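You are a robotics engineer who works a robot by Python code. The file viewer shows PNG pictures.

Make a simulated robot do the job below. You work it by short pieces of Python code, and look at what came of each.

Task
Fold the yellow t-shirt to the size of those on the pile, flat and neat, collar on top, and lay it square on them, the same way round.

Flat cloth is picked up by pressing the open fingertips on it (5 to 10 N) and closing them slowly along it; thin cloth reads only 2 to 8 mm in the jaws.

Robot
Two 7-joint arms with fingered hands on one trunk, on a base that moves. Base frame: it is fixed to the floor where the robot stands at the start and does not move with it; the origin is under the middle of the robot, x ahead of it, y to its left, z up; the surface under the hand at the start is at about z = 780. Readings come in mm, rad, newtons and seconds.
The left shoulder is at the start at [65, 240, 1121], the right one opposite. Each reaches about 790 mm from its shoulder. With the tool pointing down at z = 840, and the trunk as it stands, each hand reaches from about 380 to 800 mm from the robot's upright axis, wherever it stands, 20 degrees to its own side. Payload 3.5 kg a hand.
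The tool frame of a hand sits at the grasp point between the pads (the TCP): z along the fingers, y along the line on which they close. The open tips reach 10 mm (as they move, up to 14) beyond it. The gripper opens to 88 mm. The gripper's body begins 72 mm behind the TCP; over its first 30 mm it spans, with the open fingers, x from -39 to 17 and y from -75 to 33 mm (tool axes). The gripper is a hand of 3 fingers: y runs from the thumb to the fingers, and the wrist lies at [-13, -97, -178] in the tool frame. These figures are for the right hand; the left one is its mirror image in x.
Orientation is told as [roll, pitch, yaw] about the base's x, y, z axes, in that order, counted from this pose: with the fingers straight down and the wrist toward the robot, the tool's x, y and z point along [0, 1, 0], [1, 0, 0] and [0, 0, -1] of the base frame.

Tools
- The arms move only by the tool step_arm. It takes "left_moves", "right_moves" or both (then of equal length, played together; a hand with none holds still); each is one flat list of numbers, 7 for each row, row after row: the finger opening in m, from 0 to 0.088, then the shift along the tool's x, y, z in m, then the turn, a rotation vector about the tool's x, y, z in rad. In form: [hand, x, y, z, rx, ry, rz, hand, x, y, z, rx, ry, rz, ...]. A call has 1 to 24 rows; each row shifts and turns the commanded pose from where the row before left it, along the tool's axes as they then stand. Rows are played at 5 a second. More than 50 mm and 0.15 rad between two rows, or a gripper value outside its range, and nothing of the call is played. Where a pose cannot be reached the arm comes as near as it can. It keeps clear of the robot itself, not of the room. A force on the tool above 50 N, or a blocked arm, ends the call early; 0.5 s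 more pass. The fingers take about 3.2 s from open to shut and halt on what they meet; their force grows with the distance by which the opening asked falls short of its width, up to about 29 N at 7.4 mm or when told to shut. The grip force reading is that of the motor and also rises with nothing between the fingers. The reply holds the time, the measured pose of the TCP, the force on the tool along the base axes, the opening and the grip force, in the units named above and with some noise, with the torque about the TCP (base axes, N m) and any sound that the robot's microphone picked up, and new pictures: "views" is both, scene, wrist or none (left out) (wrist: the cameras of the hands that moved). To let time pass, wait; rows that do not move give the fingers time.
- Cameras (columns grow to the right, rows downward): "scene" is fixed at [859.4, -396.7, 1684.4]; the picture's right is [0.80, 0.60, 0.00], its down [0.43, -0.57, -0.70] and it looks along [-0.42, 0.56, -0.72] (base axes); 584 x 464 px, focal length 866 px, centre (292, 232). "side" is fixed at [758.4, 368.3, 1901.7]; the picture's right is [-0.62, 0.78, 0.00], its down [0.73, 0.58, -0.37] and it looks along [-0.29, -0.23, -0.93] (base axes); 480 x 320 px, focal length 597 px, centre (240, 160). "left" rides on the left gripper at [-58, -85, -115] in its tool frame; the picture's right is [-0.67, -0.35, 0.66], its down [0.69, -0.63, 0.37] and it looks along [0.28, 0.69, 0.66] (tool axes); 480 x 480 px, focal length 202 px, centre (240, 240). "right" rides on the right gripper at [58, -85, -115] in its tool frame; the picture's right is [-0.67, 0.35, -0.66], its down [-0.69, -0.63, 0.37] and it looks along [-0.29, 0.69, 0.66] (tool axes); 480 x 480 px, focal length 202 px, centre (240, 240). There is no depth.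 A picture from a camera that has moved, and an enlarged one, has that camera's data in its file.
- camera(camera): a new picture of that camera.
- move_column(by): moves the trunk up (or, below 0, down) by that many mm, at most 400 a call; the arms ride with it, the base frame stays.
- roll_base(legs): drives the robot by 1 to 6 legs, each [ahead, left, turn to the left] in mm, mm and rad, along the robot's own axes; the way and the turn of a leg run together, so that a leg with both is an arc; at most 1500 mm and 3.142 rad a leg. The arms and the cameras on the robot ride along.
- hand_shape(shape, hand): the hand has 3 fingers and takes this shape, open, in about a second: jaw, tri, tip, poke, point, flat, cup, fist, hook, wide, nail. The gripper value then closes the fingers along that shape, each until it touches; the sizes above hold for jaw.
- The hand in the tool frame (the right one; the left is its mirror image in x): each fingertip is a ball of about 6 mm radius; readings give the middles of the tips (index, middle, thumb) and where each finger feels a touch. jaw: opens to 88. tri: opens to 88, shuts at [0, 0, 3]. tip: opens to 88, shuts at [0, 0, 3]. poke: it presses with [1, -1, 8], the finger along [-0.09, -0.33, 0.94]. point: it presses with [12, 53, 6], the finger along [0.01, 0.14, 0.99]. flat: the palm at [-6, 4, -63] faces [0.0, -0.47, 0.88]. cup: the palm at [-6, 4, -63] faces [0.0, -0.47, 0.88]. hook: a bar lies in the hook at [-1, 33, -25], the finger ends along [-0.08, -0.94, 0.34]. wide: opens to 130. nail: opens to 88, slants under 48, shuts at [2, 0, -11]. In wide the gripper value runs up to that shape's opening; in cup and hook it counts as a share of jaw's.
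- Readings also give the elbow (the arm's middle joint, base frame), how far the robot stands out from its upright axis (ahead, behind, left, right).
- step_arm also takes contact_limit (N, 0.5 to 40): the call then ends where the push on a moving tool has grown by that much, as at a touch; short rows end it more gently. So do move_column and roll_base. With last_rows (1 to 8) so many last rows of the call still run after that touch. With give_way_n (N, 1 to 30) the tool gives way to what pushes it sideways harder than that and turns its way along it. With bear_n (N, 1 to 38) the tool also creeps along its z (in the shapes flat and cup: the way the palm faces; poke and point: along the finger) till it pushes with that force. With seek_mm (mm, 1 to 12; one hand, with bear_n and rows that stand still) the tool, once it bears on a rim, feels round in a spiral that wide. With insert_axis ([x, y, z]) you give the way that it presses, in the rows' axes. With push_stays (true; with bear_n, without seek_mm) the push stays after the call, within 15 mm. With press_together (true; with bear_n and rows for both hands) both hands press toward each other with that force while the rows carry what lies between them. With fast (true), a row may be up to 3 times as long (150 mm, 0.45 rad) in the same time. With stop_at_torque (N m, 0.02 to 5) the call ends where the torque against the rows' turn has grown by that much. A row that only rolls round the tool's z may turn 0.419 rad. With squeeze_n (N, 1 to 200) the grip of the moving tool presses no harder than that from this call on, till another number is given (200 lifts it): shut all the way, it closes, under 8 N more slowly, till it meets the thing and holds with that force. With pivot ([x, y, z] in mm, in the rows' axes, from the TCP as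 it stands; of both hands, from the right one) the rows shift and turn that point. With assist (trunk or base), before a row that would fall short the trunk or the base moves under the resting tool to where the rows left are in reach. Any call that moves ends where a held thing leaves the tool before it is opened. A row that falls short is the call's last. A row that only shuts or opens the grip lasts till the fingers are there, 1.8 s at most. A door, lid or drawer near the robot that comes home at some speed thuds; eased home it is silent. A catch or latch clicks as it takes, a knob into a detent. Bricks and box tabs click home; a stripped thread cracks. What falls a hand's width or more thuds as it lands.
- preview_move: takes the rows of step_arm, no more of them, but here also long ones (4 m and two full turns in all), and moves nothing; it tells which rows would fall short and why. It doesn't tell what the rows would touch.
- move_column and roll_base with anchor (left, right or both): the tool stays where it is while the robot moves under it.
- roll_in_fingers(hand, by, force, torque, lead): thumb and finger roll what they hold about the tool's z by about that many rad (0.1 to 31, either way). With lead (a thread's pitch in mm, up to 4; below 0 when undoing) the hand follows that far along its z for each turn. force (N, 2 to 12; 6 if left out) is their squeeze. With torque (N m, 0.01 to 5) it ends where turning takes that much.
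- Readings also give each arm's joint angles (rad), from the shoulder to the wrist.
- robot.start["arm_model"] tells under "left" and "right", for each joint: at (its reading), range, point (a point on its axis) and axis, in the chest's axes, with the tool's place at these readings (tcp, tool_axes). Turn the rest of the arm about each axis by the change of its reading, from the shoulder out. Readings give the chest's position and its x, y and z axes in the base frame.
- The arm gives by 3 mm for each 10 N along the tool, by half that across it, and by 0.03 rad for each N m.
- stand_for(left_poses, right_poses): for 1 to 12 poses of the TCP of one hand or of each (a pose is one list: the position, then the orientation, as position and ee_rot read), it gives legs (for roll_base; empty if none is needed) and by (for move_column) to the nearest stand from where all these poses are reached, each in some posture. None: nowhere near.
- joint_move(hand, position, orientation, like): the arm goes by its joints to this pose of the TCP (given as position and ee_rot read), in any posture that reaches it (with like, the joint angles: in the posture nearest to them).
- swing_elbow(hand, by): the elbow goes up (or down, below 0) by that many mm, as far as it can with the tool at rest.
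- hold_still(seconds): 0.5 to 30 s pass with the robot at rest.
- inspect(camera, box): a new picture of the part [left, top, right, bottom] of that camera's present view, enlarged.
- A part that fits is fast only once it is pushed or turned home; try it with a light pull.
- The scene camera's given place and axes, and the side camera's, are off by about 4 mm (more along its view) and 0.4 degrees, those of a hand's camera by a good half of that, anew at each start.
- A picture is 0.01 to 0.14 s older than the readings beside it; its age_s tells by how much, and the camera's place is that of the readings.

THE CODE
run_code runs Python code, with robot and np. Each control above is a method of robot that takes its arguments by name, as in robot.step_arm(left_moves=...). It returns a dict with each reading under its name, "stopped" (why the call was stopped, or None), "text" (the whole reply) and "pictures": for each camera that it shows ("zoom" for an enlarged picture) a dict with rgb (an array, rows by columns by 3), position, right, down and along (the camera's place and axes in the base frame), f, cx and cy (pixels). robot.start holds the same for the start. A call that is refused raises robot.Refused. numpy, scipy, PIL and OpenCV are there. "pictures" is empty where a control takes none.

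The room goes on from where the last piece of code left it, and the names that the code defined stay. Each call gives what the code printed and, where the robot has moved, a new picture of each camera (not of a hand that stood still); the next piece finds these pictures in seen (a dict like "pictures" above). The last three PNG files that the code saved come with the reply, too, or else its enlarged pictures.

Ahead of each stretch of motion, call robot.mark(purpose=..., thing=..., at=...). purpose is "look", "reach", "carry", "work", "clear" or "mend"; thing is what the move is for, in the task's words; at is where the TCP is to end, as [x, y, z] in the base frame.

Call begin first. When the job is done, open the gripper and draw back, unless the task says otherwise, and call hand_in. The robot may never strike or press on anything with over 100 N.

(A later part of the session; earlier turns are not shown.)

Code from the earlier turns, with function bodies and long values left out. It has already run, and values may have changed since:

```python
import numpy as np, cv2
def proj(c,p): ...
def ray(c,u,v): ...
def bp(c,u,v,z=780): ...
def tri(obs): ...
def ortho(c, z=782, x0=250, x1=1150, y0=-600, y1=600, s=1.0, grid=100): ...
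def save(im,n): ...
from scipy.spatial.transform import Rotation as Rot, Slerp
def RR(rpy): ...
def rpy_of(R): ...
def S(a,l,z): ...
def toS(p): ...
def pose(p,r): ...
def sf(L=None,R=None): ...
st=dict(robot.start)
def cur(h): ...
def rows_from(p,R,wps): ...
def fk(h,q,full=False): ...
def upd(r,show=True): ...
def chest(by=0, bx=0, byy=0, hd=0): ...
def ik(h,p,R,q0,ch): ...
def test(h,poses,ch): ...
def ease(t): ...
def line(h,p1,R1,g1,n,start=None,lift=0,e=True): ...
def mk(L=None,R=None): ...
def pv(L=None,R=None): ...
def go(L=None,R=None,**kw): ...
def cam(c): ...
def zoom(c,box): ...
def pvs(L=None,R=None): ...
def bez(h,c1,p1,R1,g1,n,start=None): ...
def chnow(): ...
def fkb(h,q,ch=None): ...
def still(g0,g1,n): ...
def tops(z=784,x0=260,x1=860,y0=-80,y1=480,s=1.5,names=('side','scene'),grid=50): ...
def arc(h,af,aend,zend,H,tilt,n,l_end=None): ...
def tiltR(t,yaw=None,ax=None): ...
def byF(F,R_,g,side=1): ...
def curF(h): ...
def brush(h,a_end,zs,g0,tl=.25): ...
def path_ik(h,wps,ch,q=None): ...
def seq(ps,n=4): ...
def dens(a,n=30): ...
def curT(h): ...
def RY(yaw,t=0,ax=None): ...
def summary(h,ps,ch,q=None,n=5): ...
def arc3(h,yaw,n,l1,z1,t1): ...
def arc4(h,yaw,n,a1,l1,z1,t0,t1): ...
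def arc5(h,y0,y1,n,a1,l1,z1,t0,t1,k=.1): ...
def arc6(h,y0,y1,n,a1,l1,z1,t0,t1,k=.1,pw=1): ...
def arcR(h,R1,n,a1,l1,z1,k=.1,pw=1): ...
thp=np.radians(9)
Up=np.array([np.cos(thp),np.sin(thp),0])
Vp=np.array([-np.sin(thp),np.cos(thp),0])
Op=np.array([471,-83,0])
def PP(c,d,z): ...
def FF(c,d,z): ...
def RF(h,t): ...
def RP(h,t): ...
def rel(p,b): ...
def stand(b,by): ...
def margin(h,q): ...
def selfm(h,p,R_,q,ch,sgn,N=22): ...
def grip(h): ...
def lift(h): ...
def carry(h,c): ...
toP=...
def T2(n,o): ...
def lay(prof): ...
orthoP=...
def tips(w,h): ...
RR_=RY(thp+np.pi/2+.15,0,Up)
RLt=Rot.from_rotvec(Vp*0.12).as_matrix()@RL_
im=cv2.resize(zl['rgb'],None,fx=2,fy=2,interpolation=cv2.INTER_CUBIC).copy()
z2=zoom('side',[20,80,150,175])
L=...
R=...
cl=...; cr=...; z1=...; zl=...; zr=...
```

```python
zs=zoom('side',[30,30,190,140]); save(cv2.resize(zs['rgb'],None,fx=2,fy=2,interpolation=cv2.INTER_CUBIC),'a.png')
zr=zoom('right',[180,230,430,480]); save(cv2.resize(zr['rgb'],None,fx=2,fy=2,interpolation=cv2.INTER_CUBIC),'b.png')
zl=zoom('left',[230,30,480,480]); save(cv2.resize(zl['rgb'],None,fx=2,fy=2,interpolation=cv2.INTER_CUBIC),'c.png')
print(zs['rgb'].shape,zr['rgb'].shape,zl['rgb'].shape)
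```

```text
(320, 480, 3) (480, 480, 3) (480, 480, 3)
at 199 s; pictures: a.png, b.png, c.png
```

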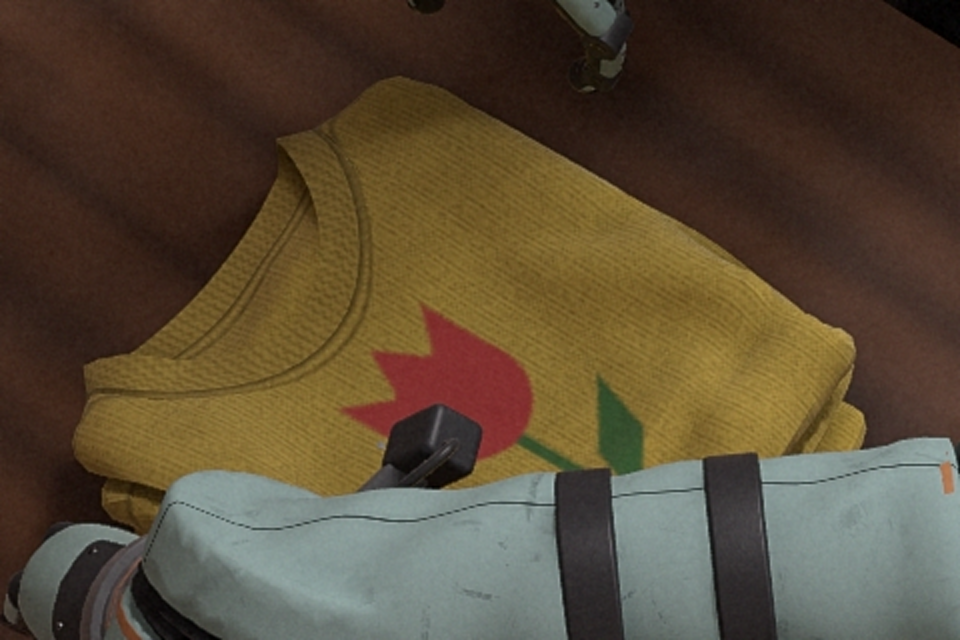

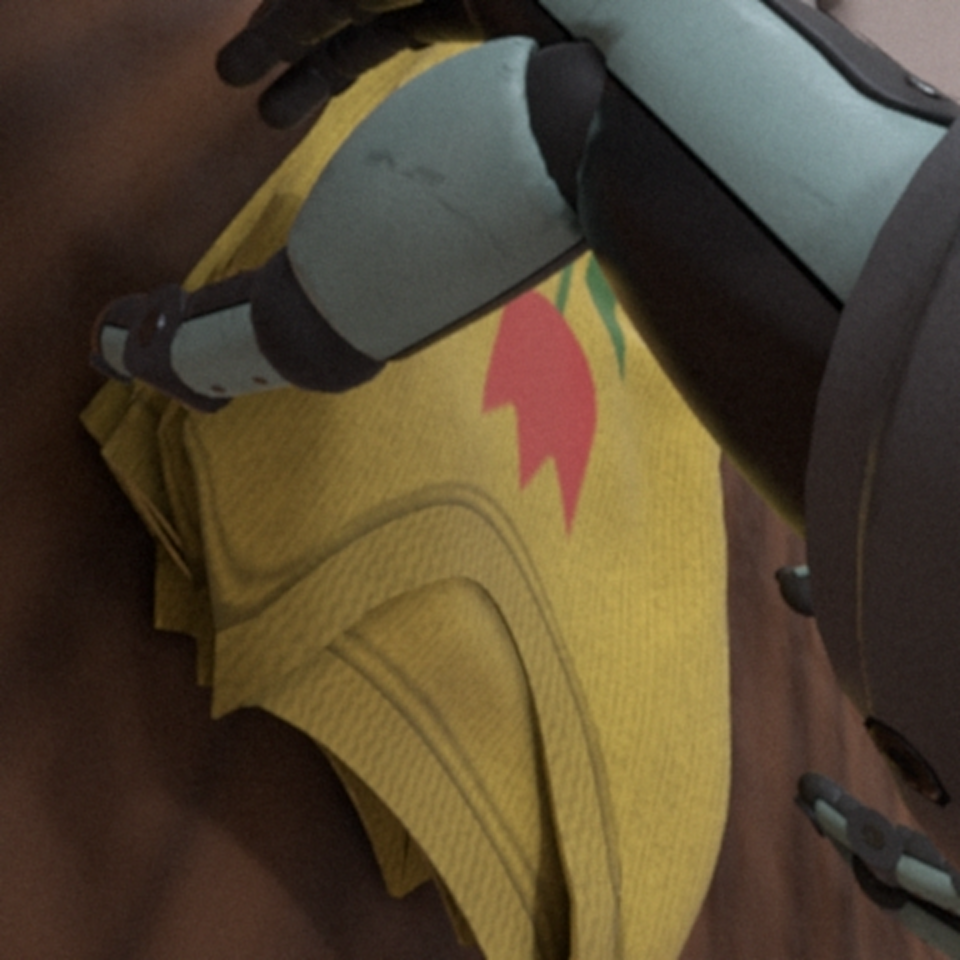

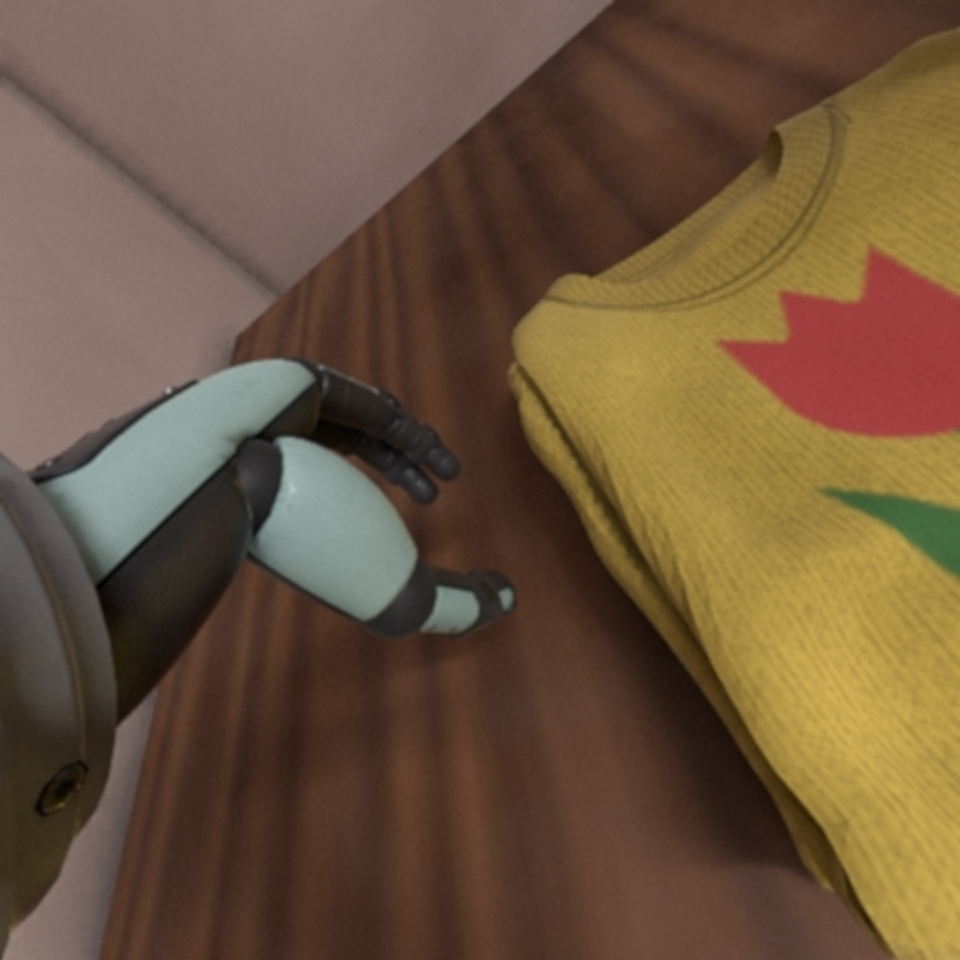

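```python
def o(c,u,v): return (c,u/2,v/2)
T2('tul near',[o(zs,422,304),o(zr,482,413),o(zl,870,246)])
T2('tul mid',[o(zs,371,351),o(zr,520,490),o(zl,779,292)])
T2('tul far',[o(zs,340,410),o(zr,569,537),o(zl,715,342)])
T2('leaf far',[o(zr,623,381),o(zl,818,490)])
T2('collar near',[o(zs,277,139),o(zr,212,718),o(zl,776,128)])
for u,v in [(721,450),(727,560),(730,700),(725,820),(700,920)]:
    d=ray(zr,u/2,v/2);out=[]
    for c in [60,70,80]:
        s=(c-(zr['position']-Op)@Up)/(d@Up);out.append(toP(zr['position']+s*d))
    print('sil',*out)
for u,v in [(400,76),(440,88),(500,122),(600,180),(700,232),(780,290),(850,335)]:
    print('near sil',toP(bp(zs,u/2,v/2,835)),toP(bp(zs,u/2,v/2,828)))
```

```text
tul near [-21.9 134.8 842.8] [array([2.8, 1. ]), array([0.4, 2.6]), array([-0.5, -1.8])]
tul mid [  1.4 140.  840.8] [array([3.4, 1.5]), array([0.8, 3.8]), array([-0., -2.])]
tul far [ 25.5 136.5 840.6] [array([3. , 1.5]), array([1.1, 3.8]), array([ 0.3, -1.7])]
leaf far [ 37.6  75.7 844.1] [array([0.4, 1.3]), array([1.9, 0.4])]
collar near [-56.6 223.6 830.3] [array([4., 1.]), array([-0.7,  4.8]), array([-1.7, -0.9])]
sil [ 60.   83.2 863.1] [ 70.   75.7 858.7] [ 80.   68.1 854.2]
sil [ 60.  116.6 864.1] [ 70.  110.6 859.7] [ 80.  104.5 855.2]
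sil [ 60.  150.5 864. ] [ 70.  145.9 859.6] [ 80.  141.2 855.2]
sil [ 60.  174.2 862.4] [ 70.  170.6 857.9] [ 80.  167.  853.4]
sil [ 60.  192.3 857.2] [ 70.  189.4 852.4] [ 80.  186.6 847.7]
near sil [-97.4 200.6 835. ] [-100.4  204.6  828. ]
near sil [-100.4  185.3  835. ] [-103.3  189.1  828. ]
near sil [-99.2 158.6 835. ] [-102.2  162.3  828. ]
near sil [-96.9 114.4 835. ] [-99.8 117.8 828. ]
near sil [-96.6  72.1 835. ] [-99.5  75.2 828. ]
near sil [-90.8  35.2 835. ] [-93.7  38.1 828. ]
near sil [-87.8   4.5 835. ] [-90.7   7.2 828. ]
at 199 s; pictures: none, as the robot has not moved
```

```python
RP_=RY(thp-np.pi/2+.04,0,Up)
sil0=zr
L=bez('left',PP(105,135,915),PP(68,143,862),RP_,42,8)
for l in L: print(*tips(l,'left'))
if pvs(L,None):
    robot.mark(purpose='work',thing='pat the yellow t-shirt flat',at=[float(x) for x in PP(68,143,835)])
    go(L,None)
    r=upd(robot.step_arm(left_moves=still(42,42,9),bear_n=8))
    print(toP(cur('left')[0]),[x for x in st['text'].split('\n') if 'touch' in x or 'mean' in x])
    zr=zoom('right',[180,230,430,480]); save(cv2.resize(zr['rgb'],None,fx=2,fy=2,interpolation=cv2.INTER_CUBIC),'b.png')
    zl=zoom('left',[130,100,480,450]); save(cv2.resize(zl['rgb'],None,fx=2,fy=2,interpolation=cv2.INTER_CUBIC),'c.png')
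```

```text
[124.8 144.5 864.1] [138.  142.7 862.7] [122.1  90.4 864.2]
[118.  149.2 873.9] [131.3 147.5 872.6] [116.   94.9 873.9]
[109.5 154.3 881.5] [122.8 152.8 880.5] [108.3  99.8 881.5]
[ 99.8 159.2 884.7] [113.1 157.9 883.9] [ 99.4 104.6 884.7]
[ 89.5 163.4 882.6] [102.8 162.4 882.1] [ 90.  108.7 882.6]
[ 79.5 166.8 876.1] [ 92.8 166.  875.7] [ 80.8 111.9 876. ]
[ 70.7 169.2 867.2] [ 84.1 168.5 867. ] [ 72.8 114.2 867.1]
[ 64.4 170.7 859. ] [ 77.8 170.1 859. ] [ 66.9 115.5 859. ]
every row is in reach
stopped None t 201.1
left [559.9, -213.9, 861.4] [0.0, 0.005, -1.372] F [2.5, 0.9, 2.9] gap 41.1 grip 0.0 elbow [386.0, 119.0, 1023.0]
right [371.4, -266.6, 851.9] [-0.002, 0.002, 1.878] F [-0.2, 0.6, 0.3] gap 52.4 grip 0.2 elbow [309.0, -623.9, 1018.0]
stopped None t 203.5
left [560.5, -214.0, 850.6] [-0.002, 0.004, -1.372] F [0.7, 1.1, 1.6] gap 41.1 grip 0.1 elbow [386.0, 119.0, 1017.0]
right [371.4, -266.5, 851.8] [-0.002, 0.002, 1.878] F [-0.3, 0.5, 0.2] gap 52.4 grip 0.1 elbow [309.0, -623.9, 1018.0]
[ 67.9 143.4 850.6] ['left_mean force: [1.36, 0.78, 2.15]', 'right_mean force: [-0.28, 0.55, 0.25]']
at 204 s; pictures: scene, left, side, b.png, c.png
```

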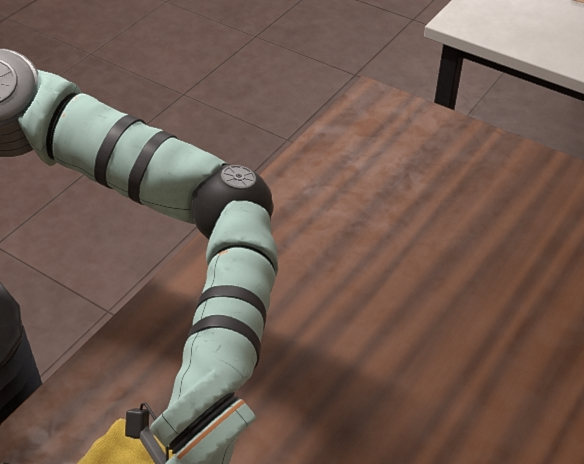

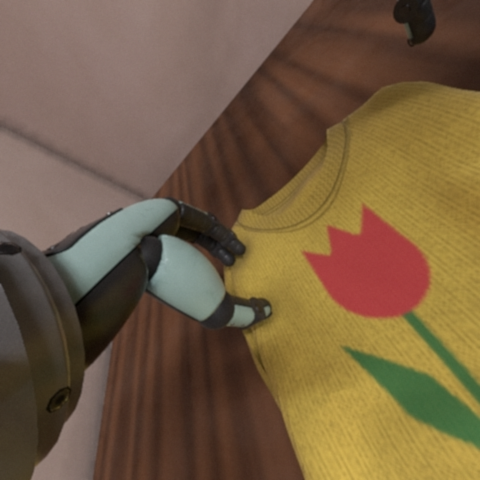

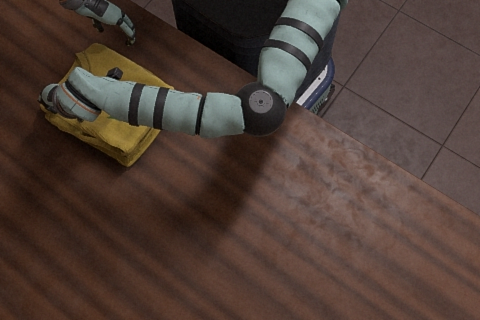

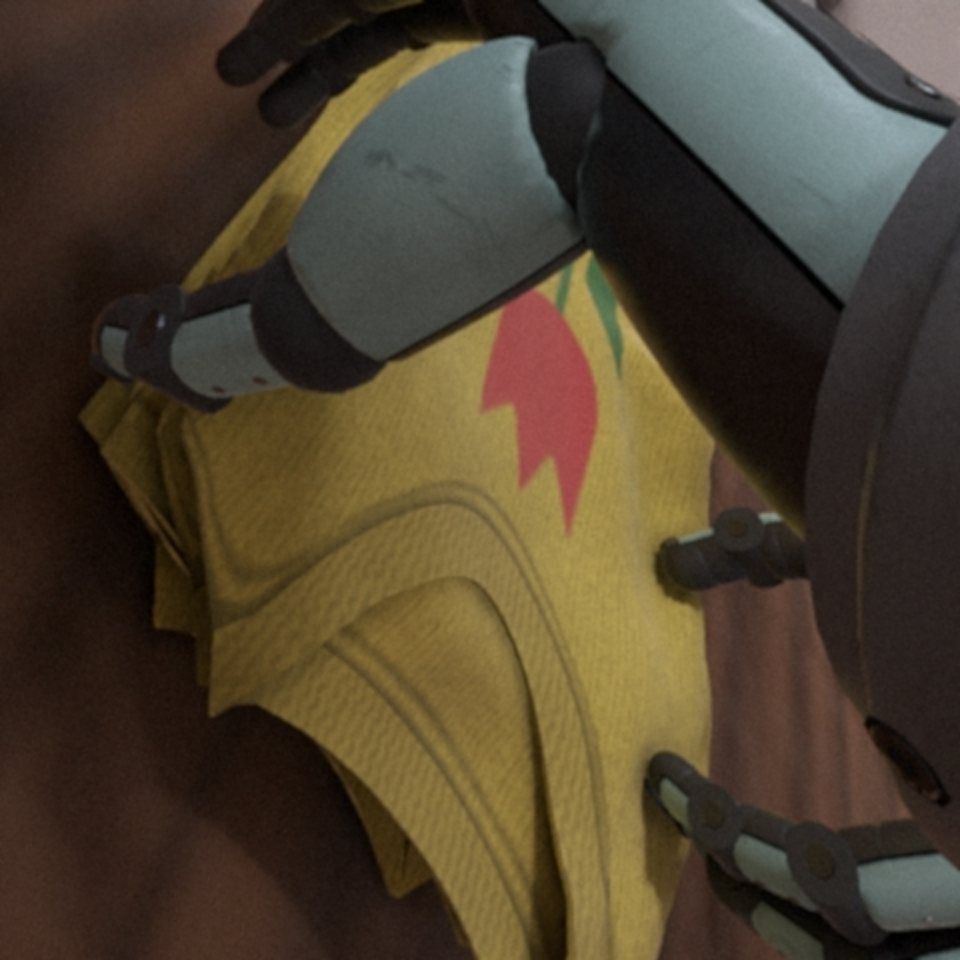

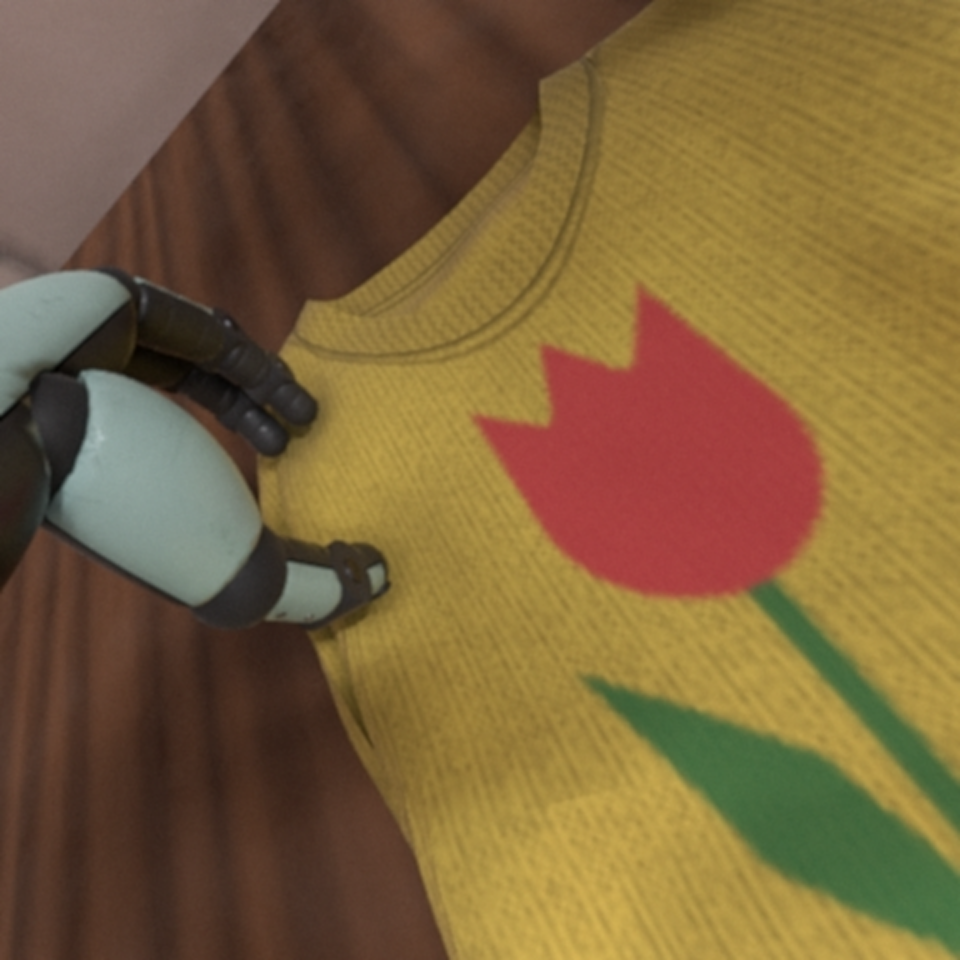

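```python
L=[(PP(68,143,z),RP_,42) for z in [846,842,838,835,832,830]]
go(L,None,contact_limit=8)
print(toP(cur('left')[0]),[x for x in st['text'].split('\n') if 'touch' in x or 'mean' in x])
zr=zoom('right',[180,230,430,480]); save(cv2.resize(zr['rgb'],None,fx=2,fy=2,interpolation=cv2.INTER_CUBIC),'b.png')
zl=zoom('left',[130,100,480,450]); save(cv2.resize(zl['rgb'],None,fx=2,fy=2,interpolation=cv2.INTER_CUBIC),'c.png')
```

```text
stopped stopped in row 6 (left hand): the force on the tool changed by as much as was asked; the commanded pose now lies on the row's line, as far along as the tool got t 205.3
left [560.6, -213.7, 839.3] [0.004, -0.005, -1.382] F [0.2, 0.2, 6.6] gap 40.8 grip 0.0 elbow [384.0, 119.0, 1008.0]
right [371.2, -266.4, 851.8] [-0.002, 0.002, 1.878] F [-0.7, 0.7, -0.2] gap 52.4 grip 0.1 elbow [309.0, -624.0, 1017.0]
[ 68.1 143.1 839.3] []
at 205 s; pictures: scene, left, side, b.png, c.png
```

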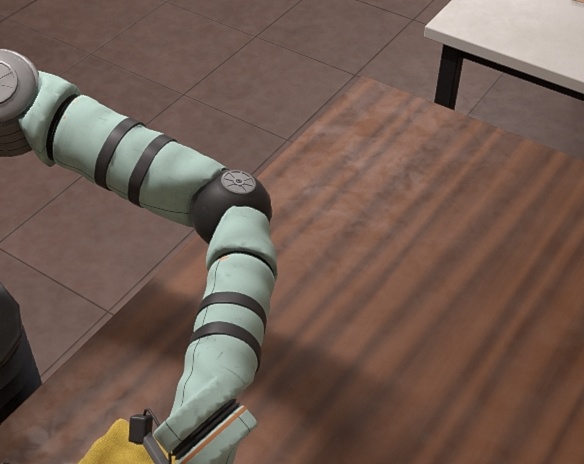

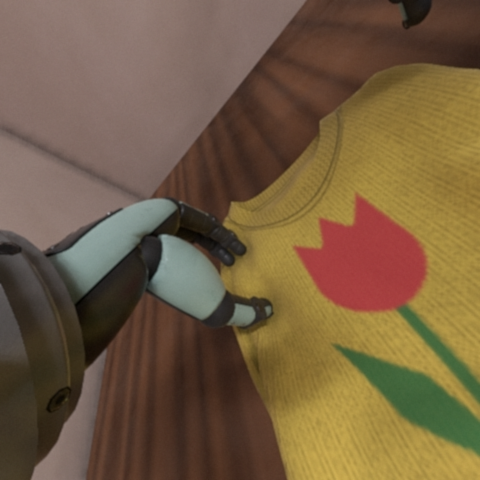

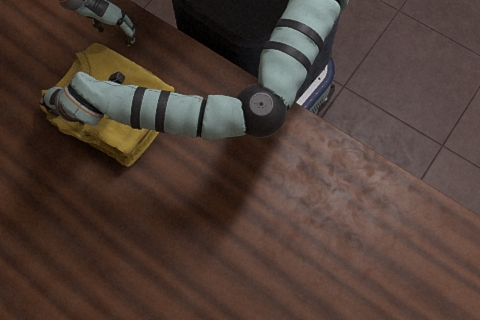

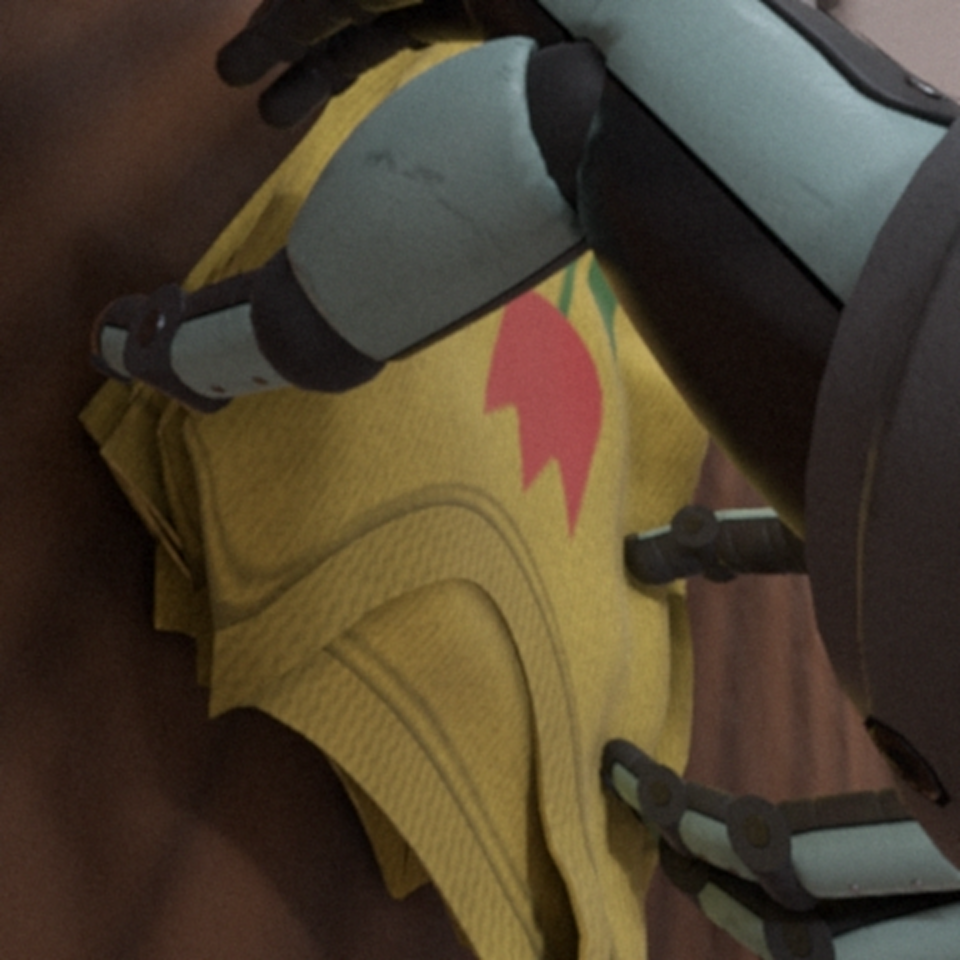

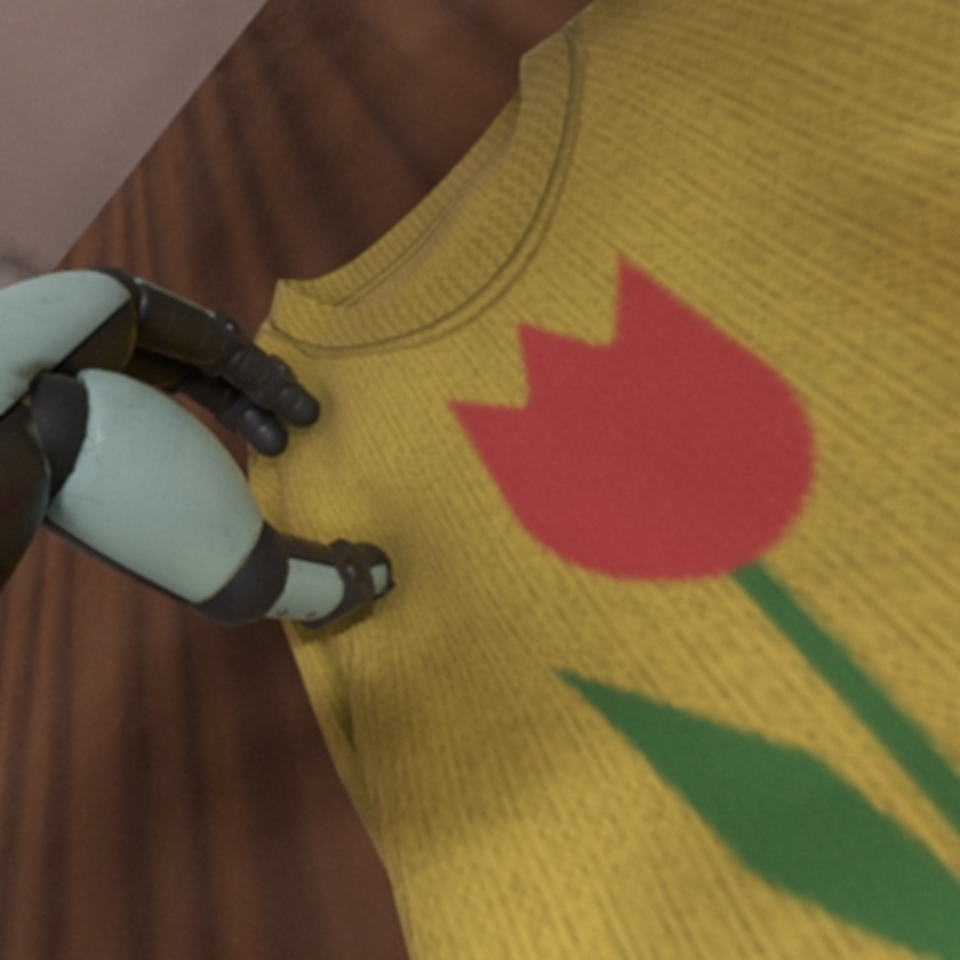

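```python
L=[(PP(68,143,847),RP_,42),(PP(68,141,859),RP_,42),(PP(67.5,132,872),RP_,42),(PP(67,113,881),RP_,42),(PP(66,90,883),RP_,42),(PP(65,71,880),RP_,42),(PP(64,62,875),RP_,42)]
robot.mark(purpose='work',thing='pat the yellow t-shirt flat',at=[float(x) for x in PP(64,60,842)])
go(L,None)
zr=zoom('right',[180,230,430,480]); save(cv2.resize(zr['rgb'],None,fx=2,fy=2,interpolation=cv2.INTER_CUBIC),'b.png')
cl=cam('left');print(toP(cl['position']))
save(orthoP(cl,842),'c.png')
z1=zoom('side',[25,30,165,175]); 
save(orthoP(z1,835),'a.png')
```

```text
stopped None t 207.7
left [544.3, -134.6, 873.3] [-0.002, 0.003, -1.372] F [0.3, 0.9, 0.3] gap 42.5 grip 0.1 elbow [361.0, 190.0, 1026.0]
right [371.4, -266.2, 851.9] [-0.002, 0.002, 1.878] F [-0.7, 0.9, -0.3] gap 52.4 grip 0.1 elbow [309.0, -624.0, 1018.0]
[  2.2 -21.7 989.2]
at 208 s; pictures: scene, left, side, b.png, c.png, a.png
```

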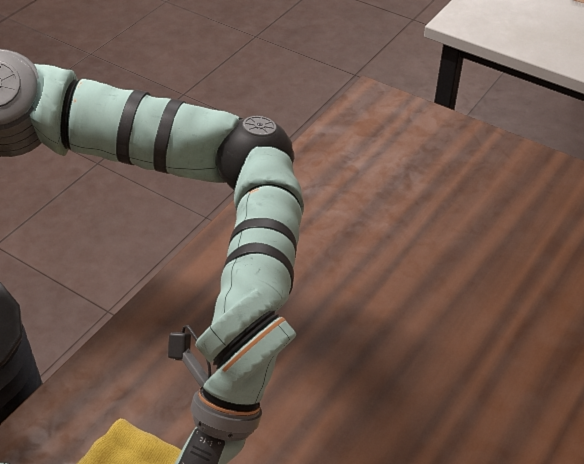

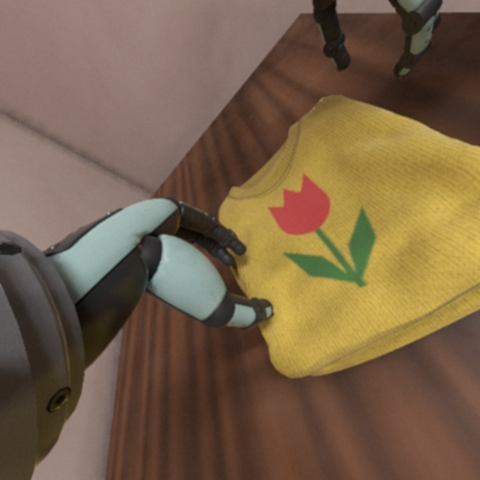

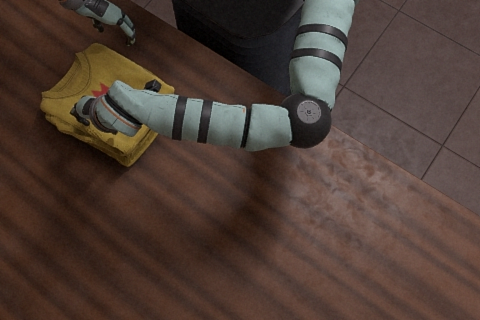

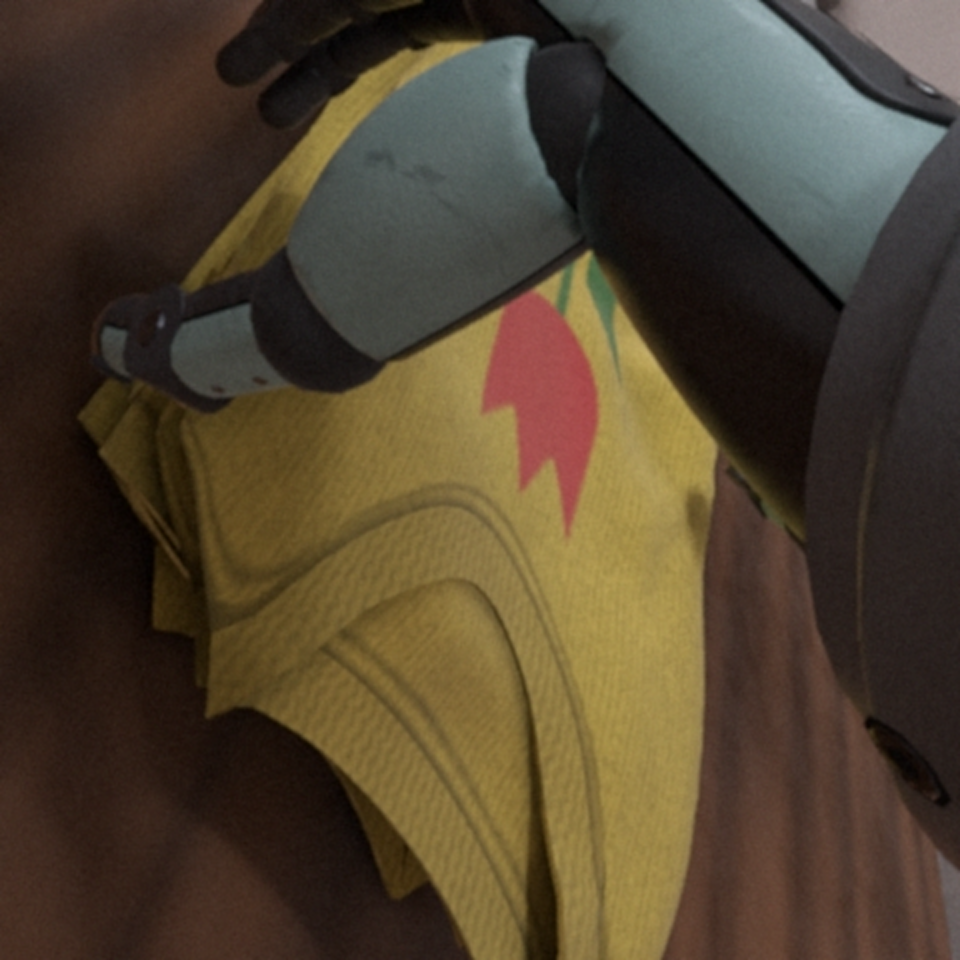

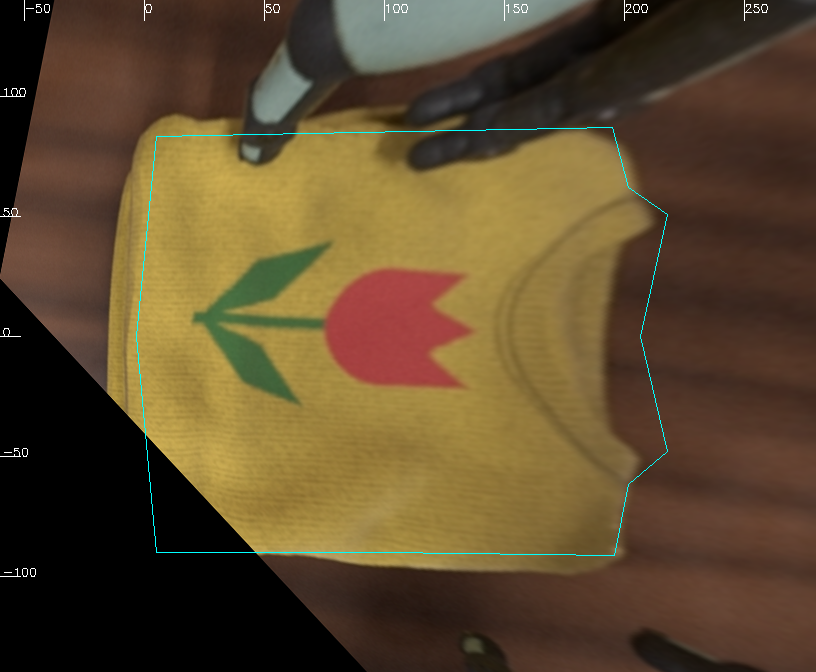

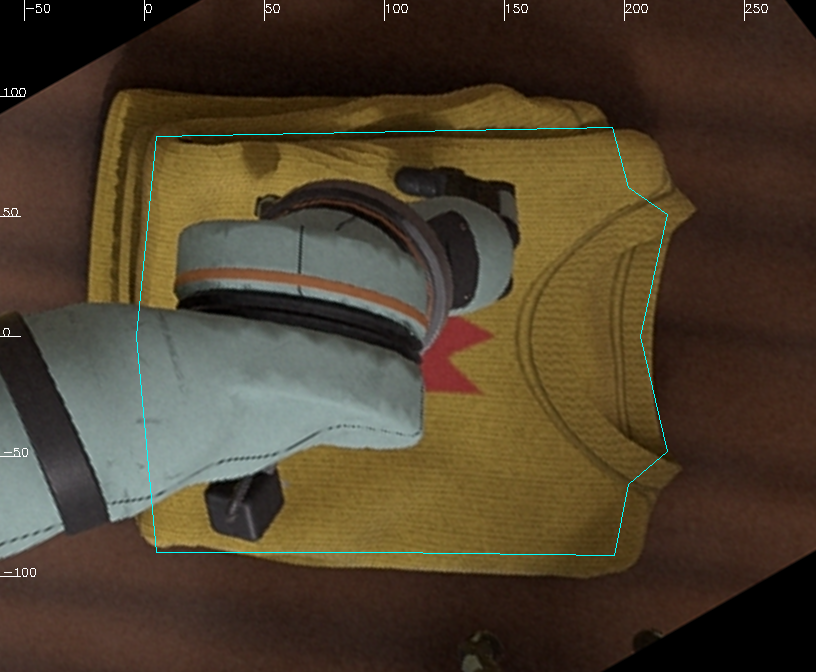

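```python
L=[(PP(64,60,z),RP_,42) for z in [868,860,853,847,842,838,835,833]]
go(L,None,contact_limit=8)
print(toP(cur('left')[0]),[x for x in st['text'].split('\n') if 'touch' in x or 'mean' in x])
zl=zoom('left',[180,80,480,420]); save(cv2.resize(zl['rgb'],None,fx=2,fy=2,interpolation=cv2.INTER_CUBIC),'c.png')
z2=zoom('side',[20,80,150,175]); save(cv2.resize(z2['rgb'],None,fx=2,fy=2,interpolation=cv2.INTER_CUBIC),'a.png')
z3=zoom('scene',[60,385,220,464]); save(cv2.resize(z3['rgb'],None,fx=1.5,fy=1.5,interpolation=cv2.INTER_CUBIC),'b.png')
```

```text
stopped stopped in row 8 (left hand): the force on the tool changed by as much as was asked; the commanded pose now lies on the row's line, as far along as the tool got t 210.2
left [543.2, -132.5, 839.6] [-0.002, 0.002, -1.372] F [0.8, -0.6, 5.0] gap 42.8 grip 0.1 elbow [357.0, 191.0, 1006.0]
right [371.2, -266.2, 851.9] [-0.002, 0.002, 1.878] F [-0.9, 0.7, 0.2] gap 52.4 grip 0.1 elbow [309.0, -624.0, 1018.0]
[ 63.6  60.2 839.6] []
at 210 s; pictures: scene, left, side, c.png, a.png, b.png
```

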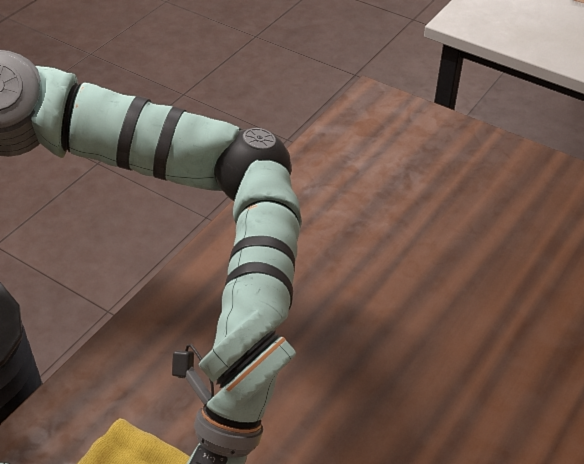

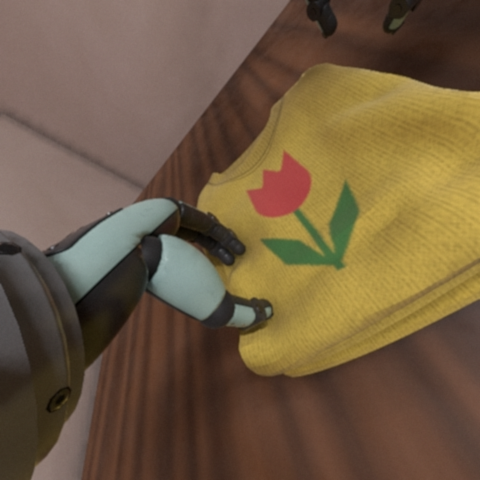

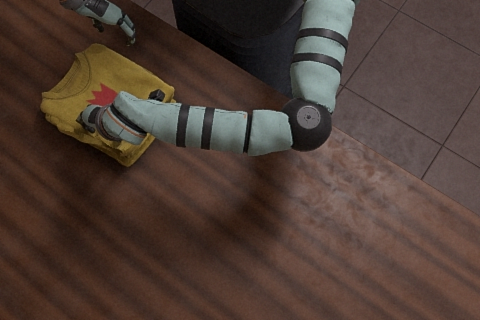

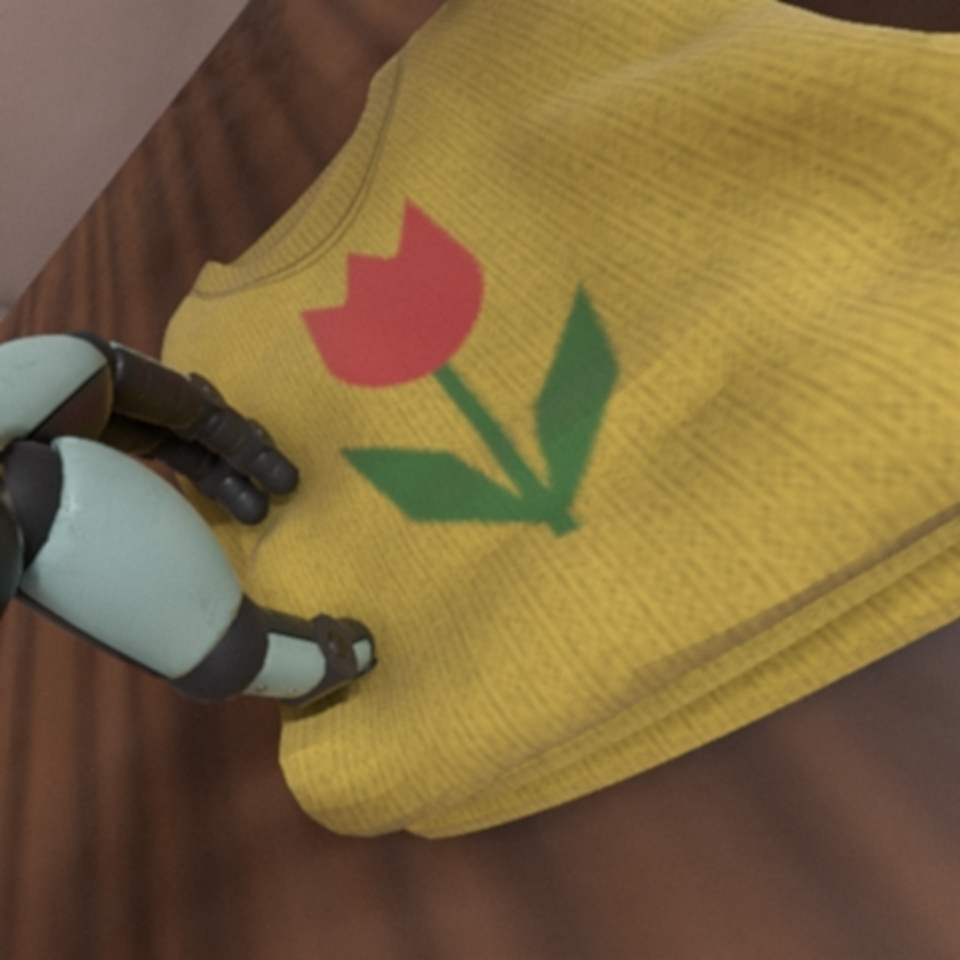

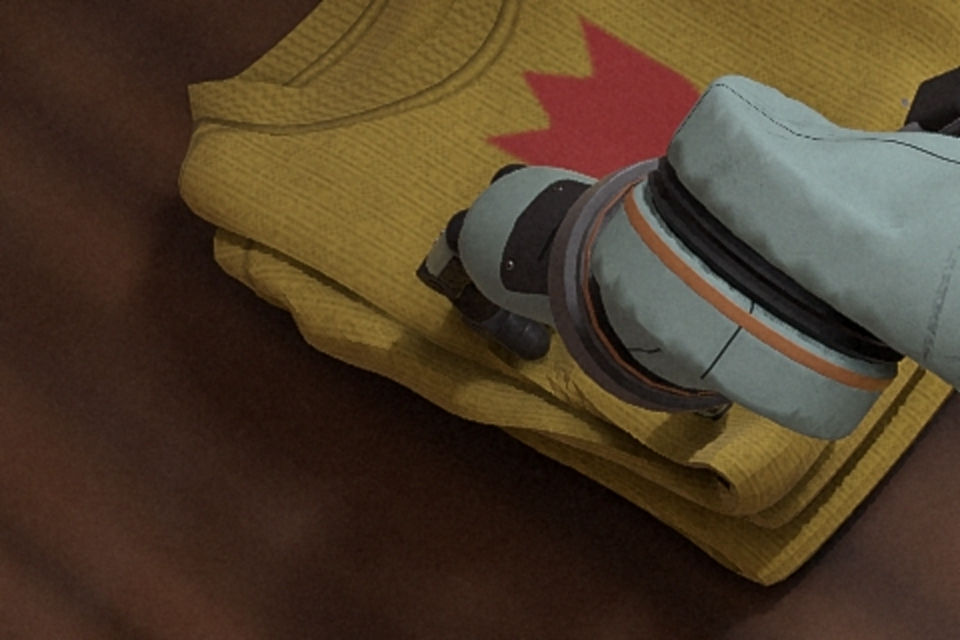

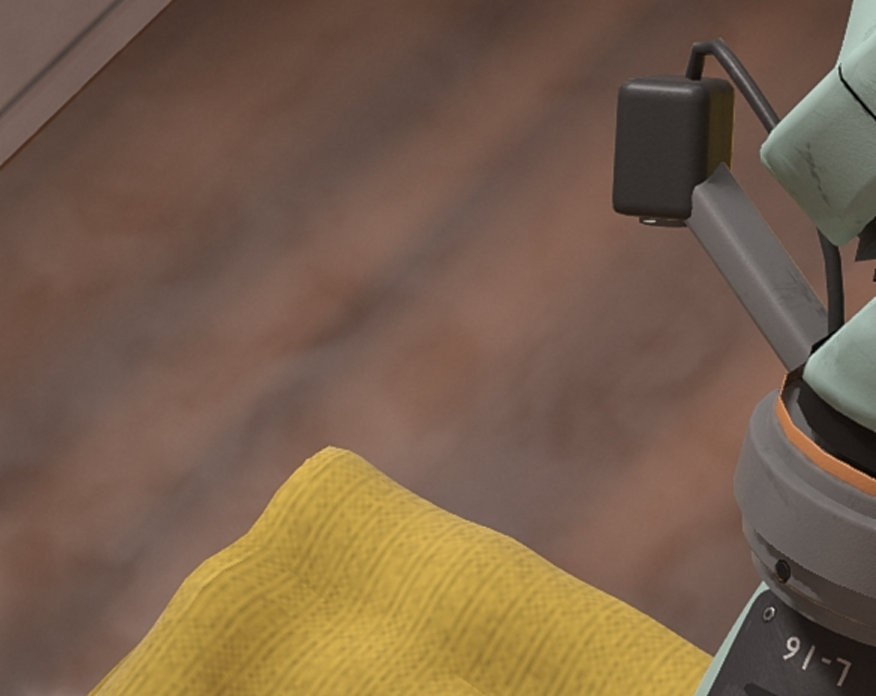

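```python
zs=zoom('side',[30,30,190,140])
T2('near corner',[(z3,330/1.5,447/1.5),(zs,846/2,331/2)])
cl=cam('left');print(toP(cl['position']))
for u,v in [(322,64),(345,66),(375,72),(405,80),(440,88),(478,92)]:
    d=ray(cl,u,v);out=[]
    for c in [-70,-80,-90]:
        s=(c-(cl['position']-Op)@Up)/(d@Up);out.append(toP(cl['position']+s*d))
    print('sil',*out)
for u,v in [(330,447),(250,530),(190,578),(100,685),(420,497),(520,545),(700,655)]:
    print(toP(bp(z3,u/1.5,v/1.5,840)),toP(bp(z3,u/1.5,v/1.5,850)))
save(orthoP(z3,845),'a.png');save(orthoP(zs,845),'b.png')
```

```text
near corner [-7.890e+01 -5.000e-01  8.518e+02] [array([-6.8, -4.2]), array([-1.2,  3.1])]
[  1.5 -24.  955.5]
sil [-70.  124.6 874.5] [-80.  145.4 863.2] [-90.  166.2 851.8]
sil [-70.  102.2 874.9] [-80.  119.8 863.6] [-90.  137.5 852.3]
sil [-70.   80.2 873.3] [-80.   94.8 861.8] [-90.  109.4 850.3]
sil [-70.   63.1 871. ] [-80.   75.3 859.2] [-90.   87.5 847.4]
sil [-70.   46.9 869.5] [-80.   56.9 857.5] [-90.   66.8 845.5]
sil [-70.   33.1 870.2] [-80.   41.1 858.3] [-90.   49.1 846.3]
[-82.1  -5.5 840. ] [-77.1  -1.  850. ]
[-85.  18. 840.] [-80.   22.1 850. ]
[-89.1  32.5 840. ] [-84.1  36.5 850. ]
[-90.3  60.1 840. ] [-85.3  63.8 850. ]
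[-59.   -4.4 840. ] [-54.3   0.  850. ]
[-34.7  -4.7 840. ] [-3.03e+01 -2.00e-01  8.50e+02]
[ 1.08e+01 -7.00e-01  8.40e+02] [ 14.6   3.7 850. ]
at 210 s; pictures: a.png, b.png
```

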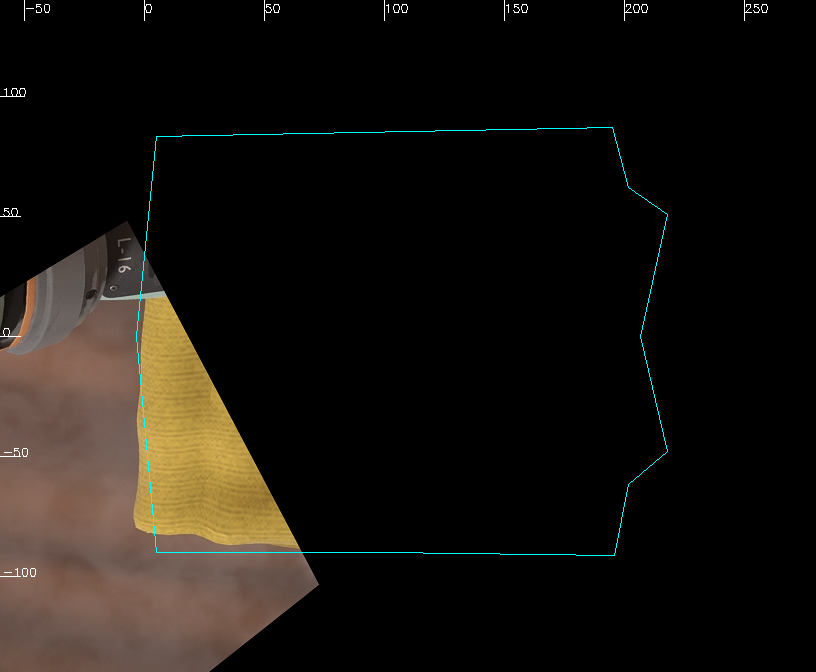

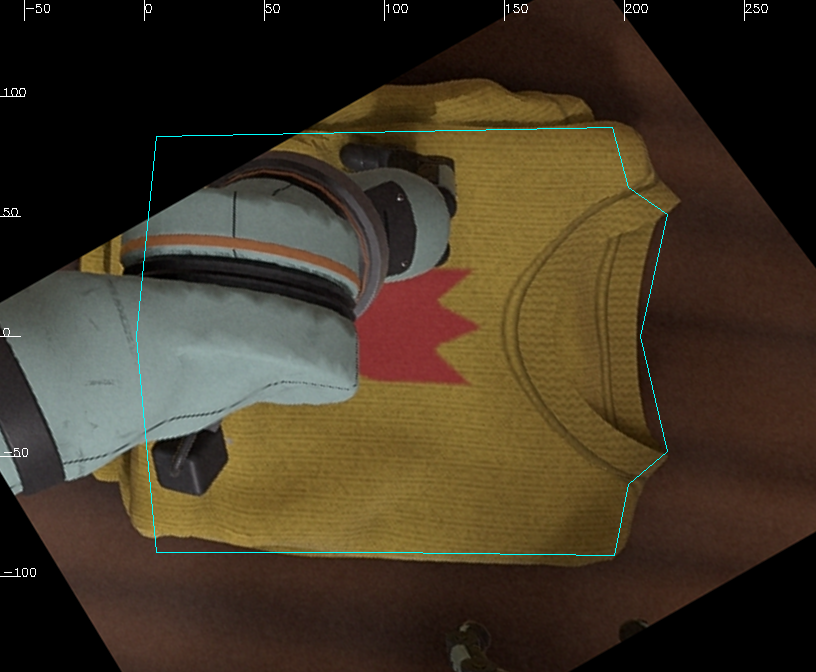

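```python
RRt=Rot.from_rotvec(-Vp*0.10).as_matrix()@RR_
print(RRt[:,2]@Up)
s0=(PP(63.6,60,850),RP_,42)
L=[s0]+bez('left',PP(95,85,915),PP(121,131,838),RLt,30,9,start=s0)+[(PP(118,131,832),RLt,30)]
R=line('right',PP(-112,148,834),RRt,52,len(L))
for l,r in zip(L,R): print(*tips(l,'left'),'|',*tips(r,'right'))
if pvs(L,R):
    robot.mark(purpose='reach',thing='side edges of the yellow t-shirt',at=[float(x) for x in L[-1][0]])
    go(L,R)
    cl=cam('left');cr=cam('right')
    print(toP(cl['position']),toP(cr['position']))
    save(orthoP(cl,833),'b.png')
    zl=zoom('left',[190,170,400,400]); zr=zoom('right',[150,200,400,450])
    save(cv2.resize(zl['rgb'],None,fx=2,fy=2,interpolation=cv2.INTER_CUBIC),'a.png')
    save(cv2.resize(zr['rgb'],None,fx=2,fy=2,interpolation=cv2.INTER_CUBIC),'c.png')
```

```text
0.09983341664682817
[ 60.   87.7 847. ] [ 73.4  87.1 847. ] [ 62.5  32.5 847. ] | [-135.9  132.7  847.8] [-122.6  130.7  847.9] [-121.4  196.7  848. ]
[ 64.7  90.8 855.7] [ 78.1  90.1 855.6] [ 66.8  36.9 855.7] | [-134.7  131.4  846.3] [-121.4  129.4  846.5] [-120.3  195.3  846.6]
[ 71.2  95.7 865.4] [ 84.5  95.  865.1] [ 72.8  43.2 865.4] | [-133.2  129.8  844.6] [-120.   127.8  844.9] [-118.8  193.7  845. ]
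[ 78.8 102.4 873.1] [ 92.1 101.5 872.6] [ 79.8  51.2 873.2] | [-131.6  128.   842.6] [-118.3  126.   843. ] [-117.2  191.8  843.2]
[ 87.  110.6 876.7] [100.3 109.4 876.1] [ 87.3  60.7 876.8] | [-129.9  126.1  840.5] [-116.6  124.1  841.1] [-115.5  189.9  841.2]
[ 95.2 119.8 875.1] [108.5 118.4 874.2] [ 94.9  71.2 875.2] | [-128.1  124.2  838.4] [-114.9  122.2  839.1] [-113.7  187.9  839.2]
[103.  129.5 868.3] [116.2 127.9 867.2] [102.1  82.2 868.4] | [-126.3  122.3  836.3] [-113.1  120.3  837.2] [-112.   186.   837.3]
[109.8 138.9 857.7] [123.  137.1 856.4] [108.5  93.  857.8] | [-124.7  120.5  834.3] [-111.5  118.5  835.4] [-110.4  184.1  835.5]
[115.4 147.  845.6] [128.5 145.1 844.2] [113.7 102.5 845.8] | [-123.3  118.9  832.6] [-110.1  116.9  833.7] [-108.9  182.5  833.8]
[119.2 153.  835.2] [132.4 151.  833.6] [117.5 109.7 835.4] | [-122.1  117.5  831.1] [-108.9  115.5  832.4] [-107.7  181.1  832.5]
[116.2 153.  829.2] [129.4 151.  827.6] [114.5 109.7 829.4] | [-121.2  116.6  830.1] [-108.   114.6  831.4] [-106.9  180.1  831.5]
every row is in reach
stopped None t 212.9
left [609.1, -194.1, 831.3] [-0.122, 0.016, -1.264] F [1.4, 0.4, 3.5] gap 29.6 grip 0.0 elbow [389.0, 91.1, 1007.0]
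right [383.7, -246.9, 834.4] [-0.094, 0.014, 1.878] F [0.2, 1.6, 0.6] gap 52.4 grip 0.0 elbow [317.0, -612.0, 1006.0]
[ 62.4  53.9 954.3] [-168.3  241.6  945.1]
at 213 s; pictures: scene, right, left, side, b.png, a.png, c.png
```

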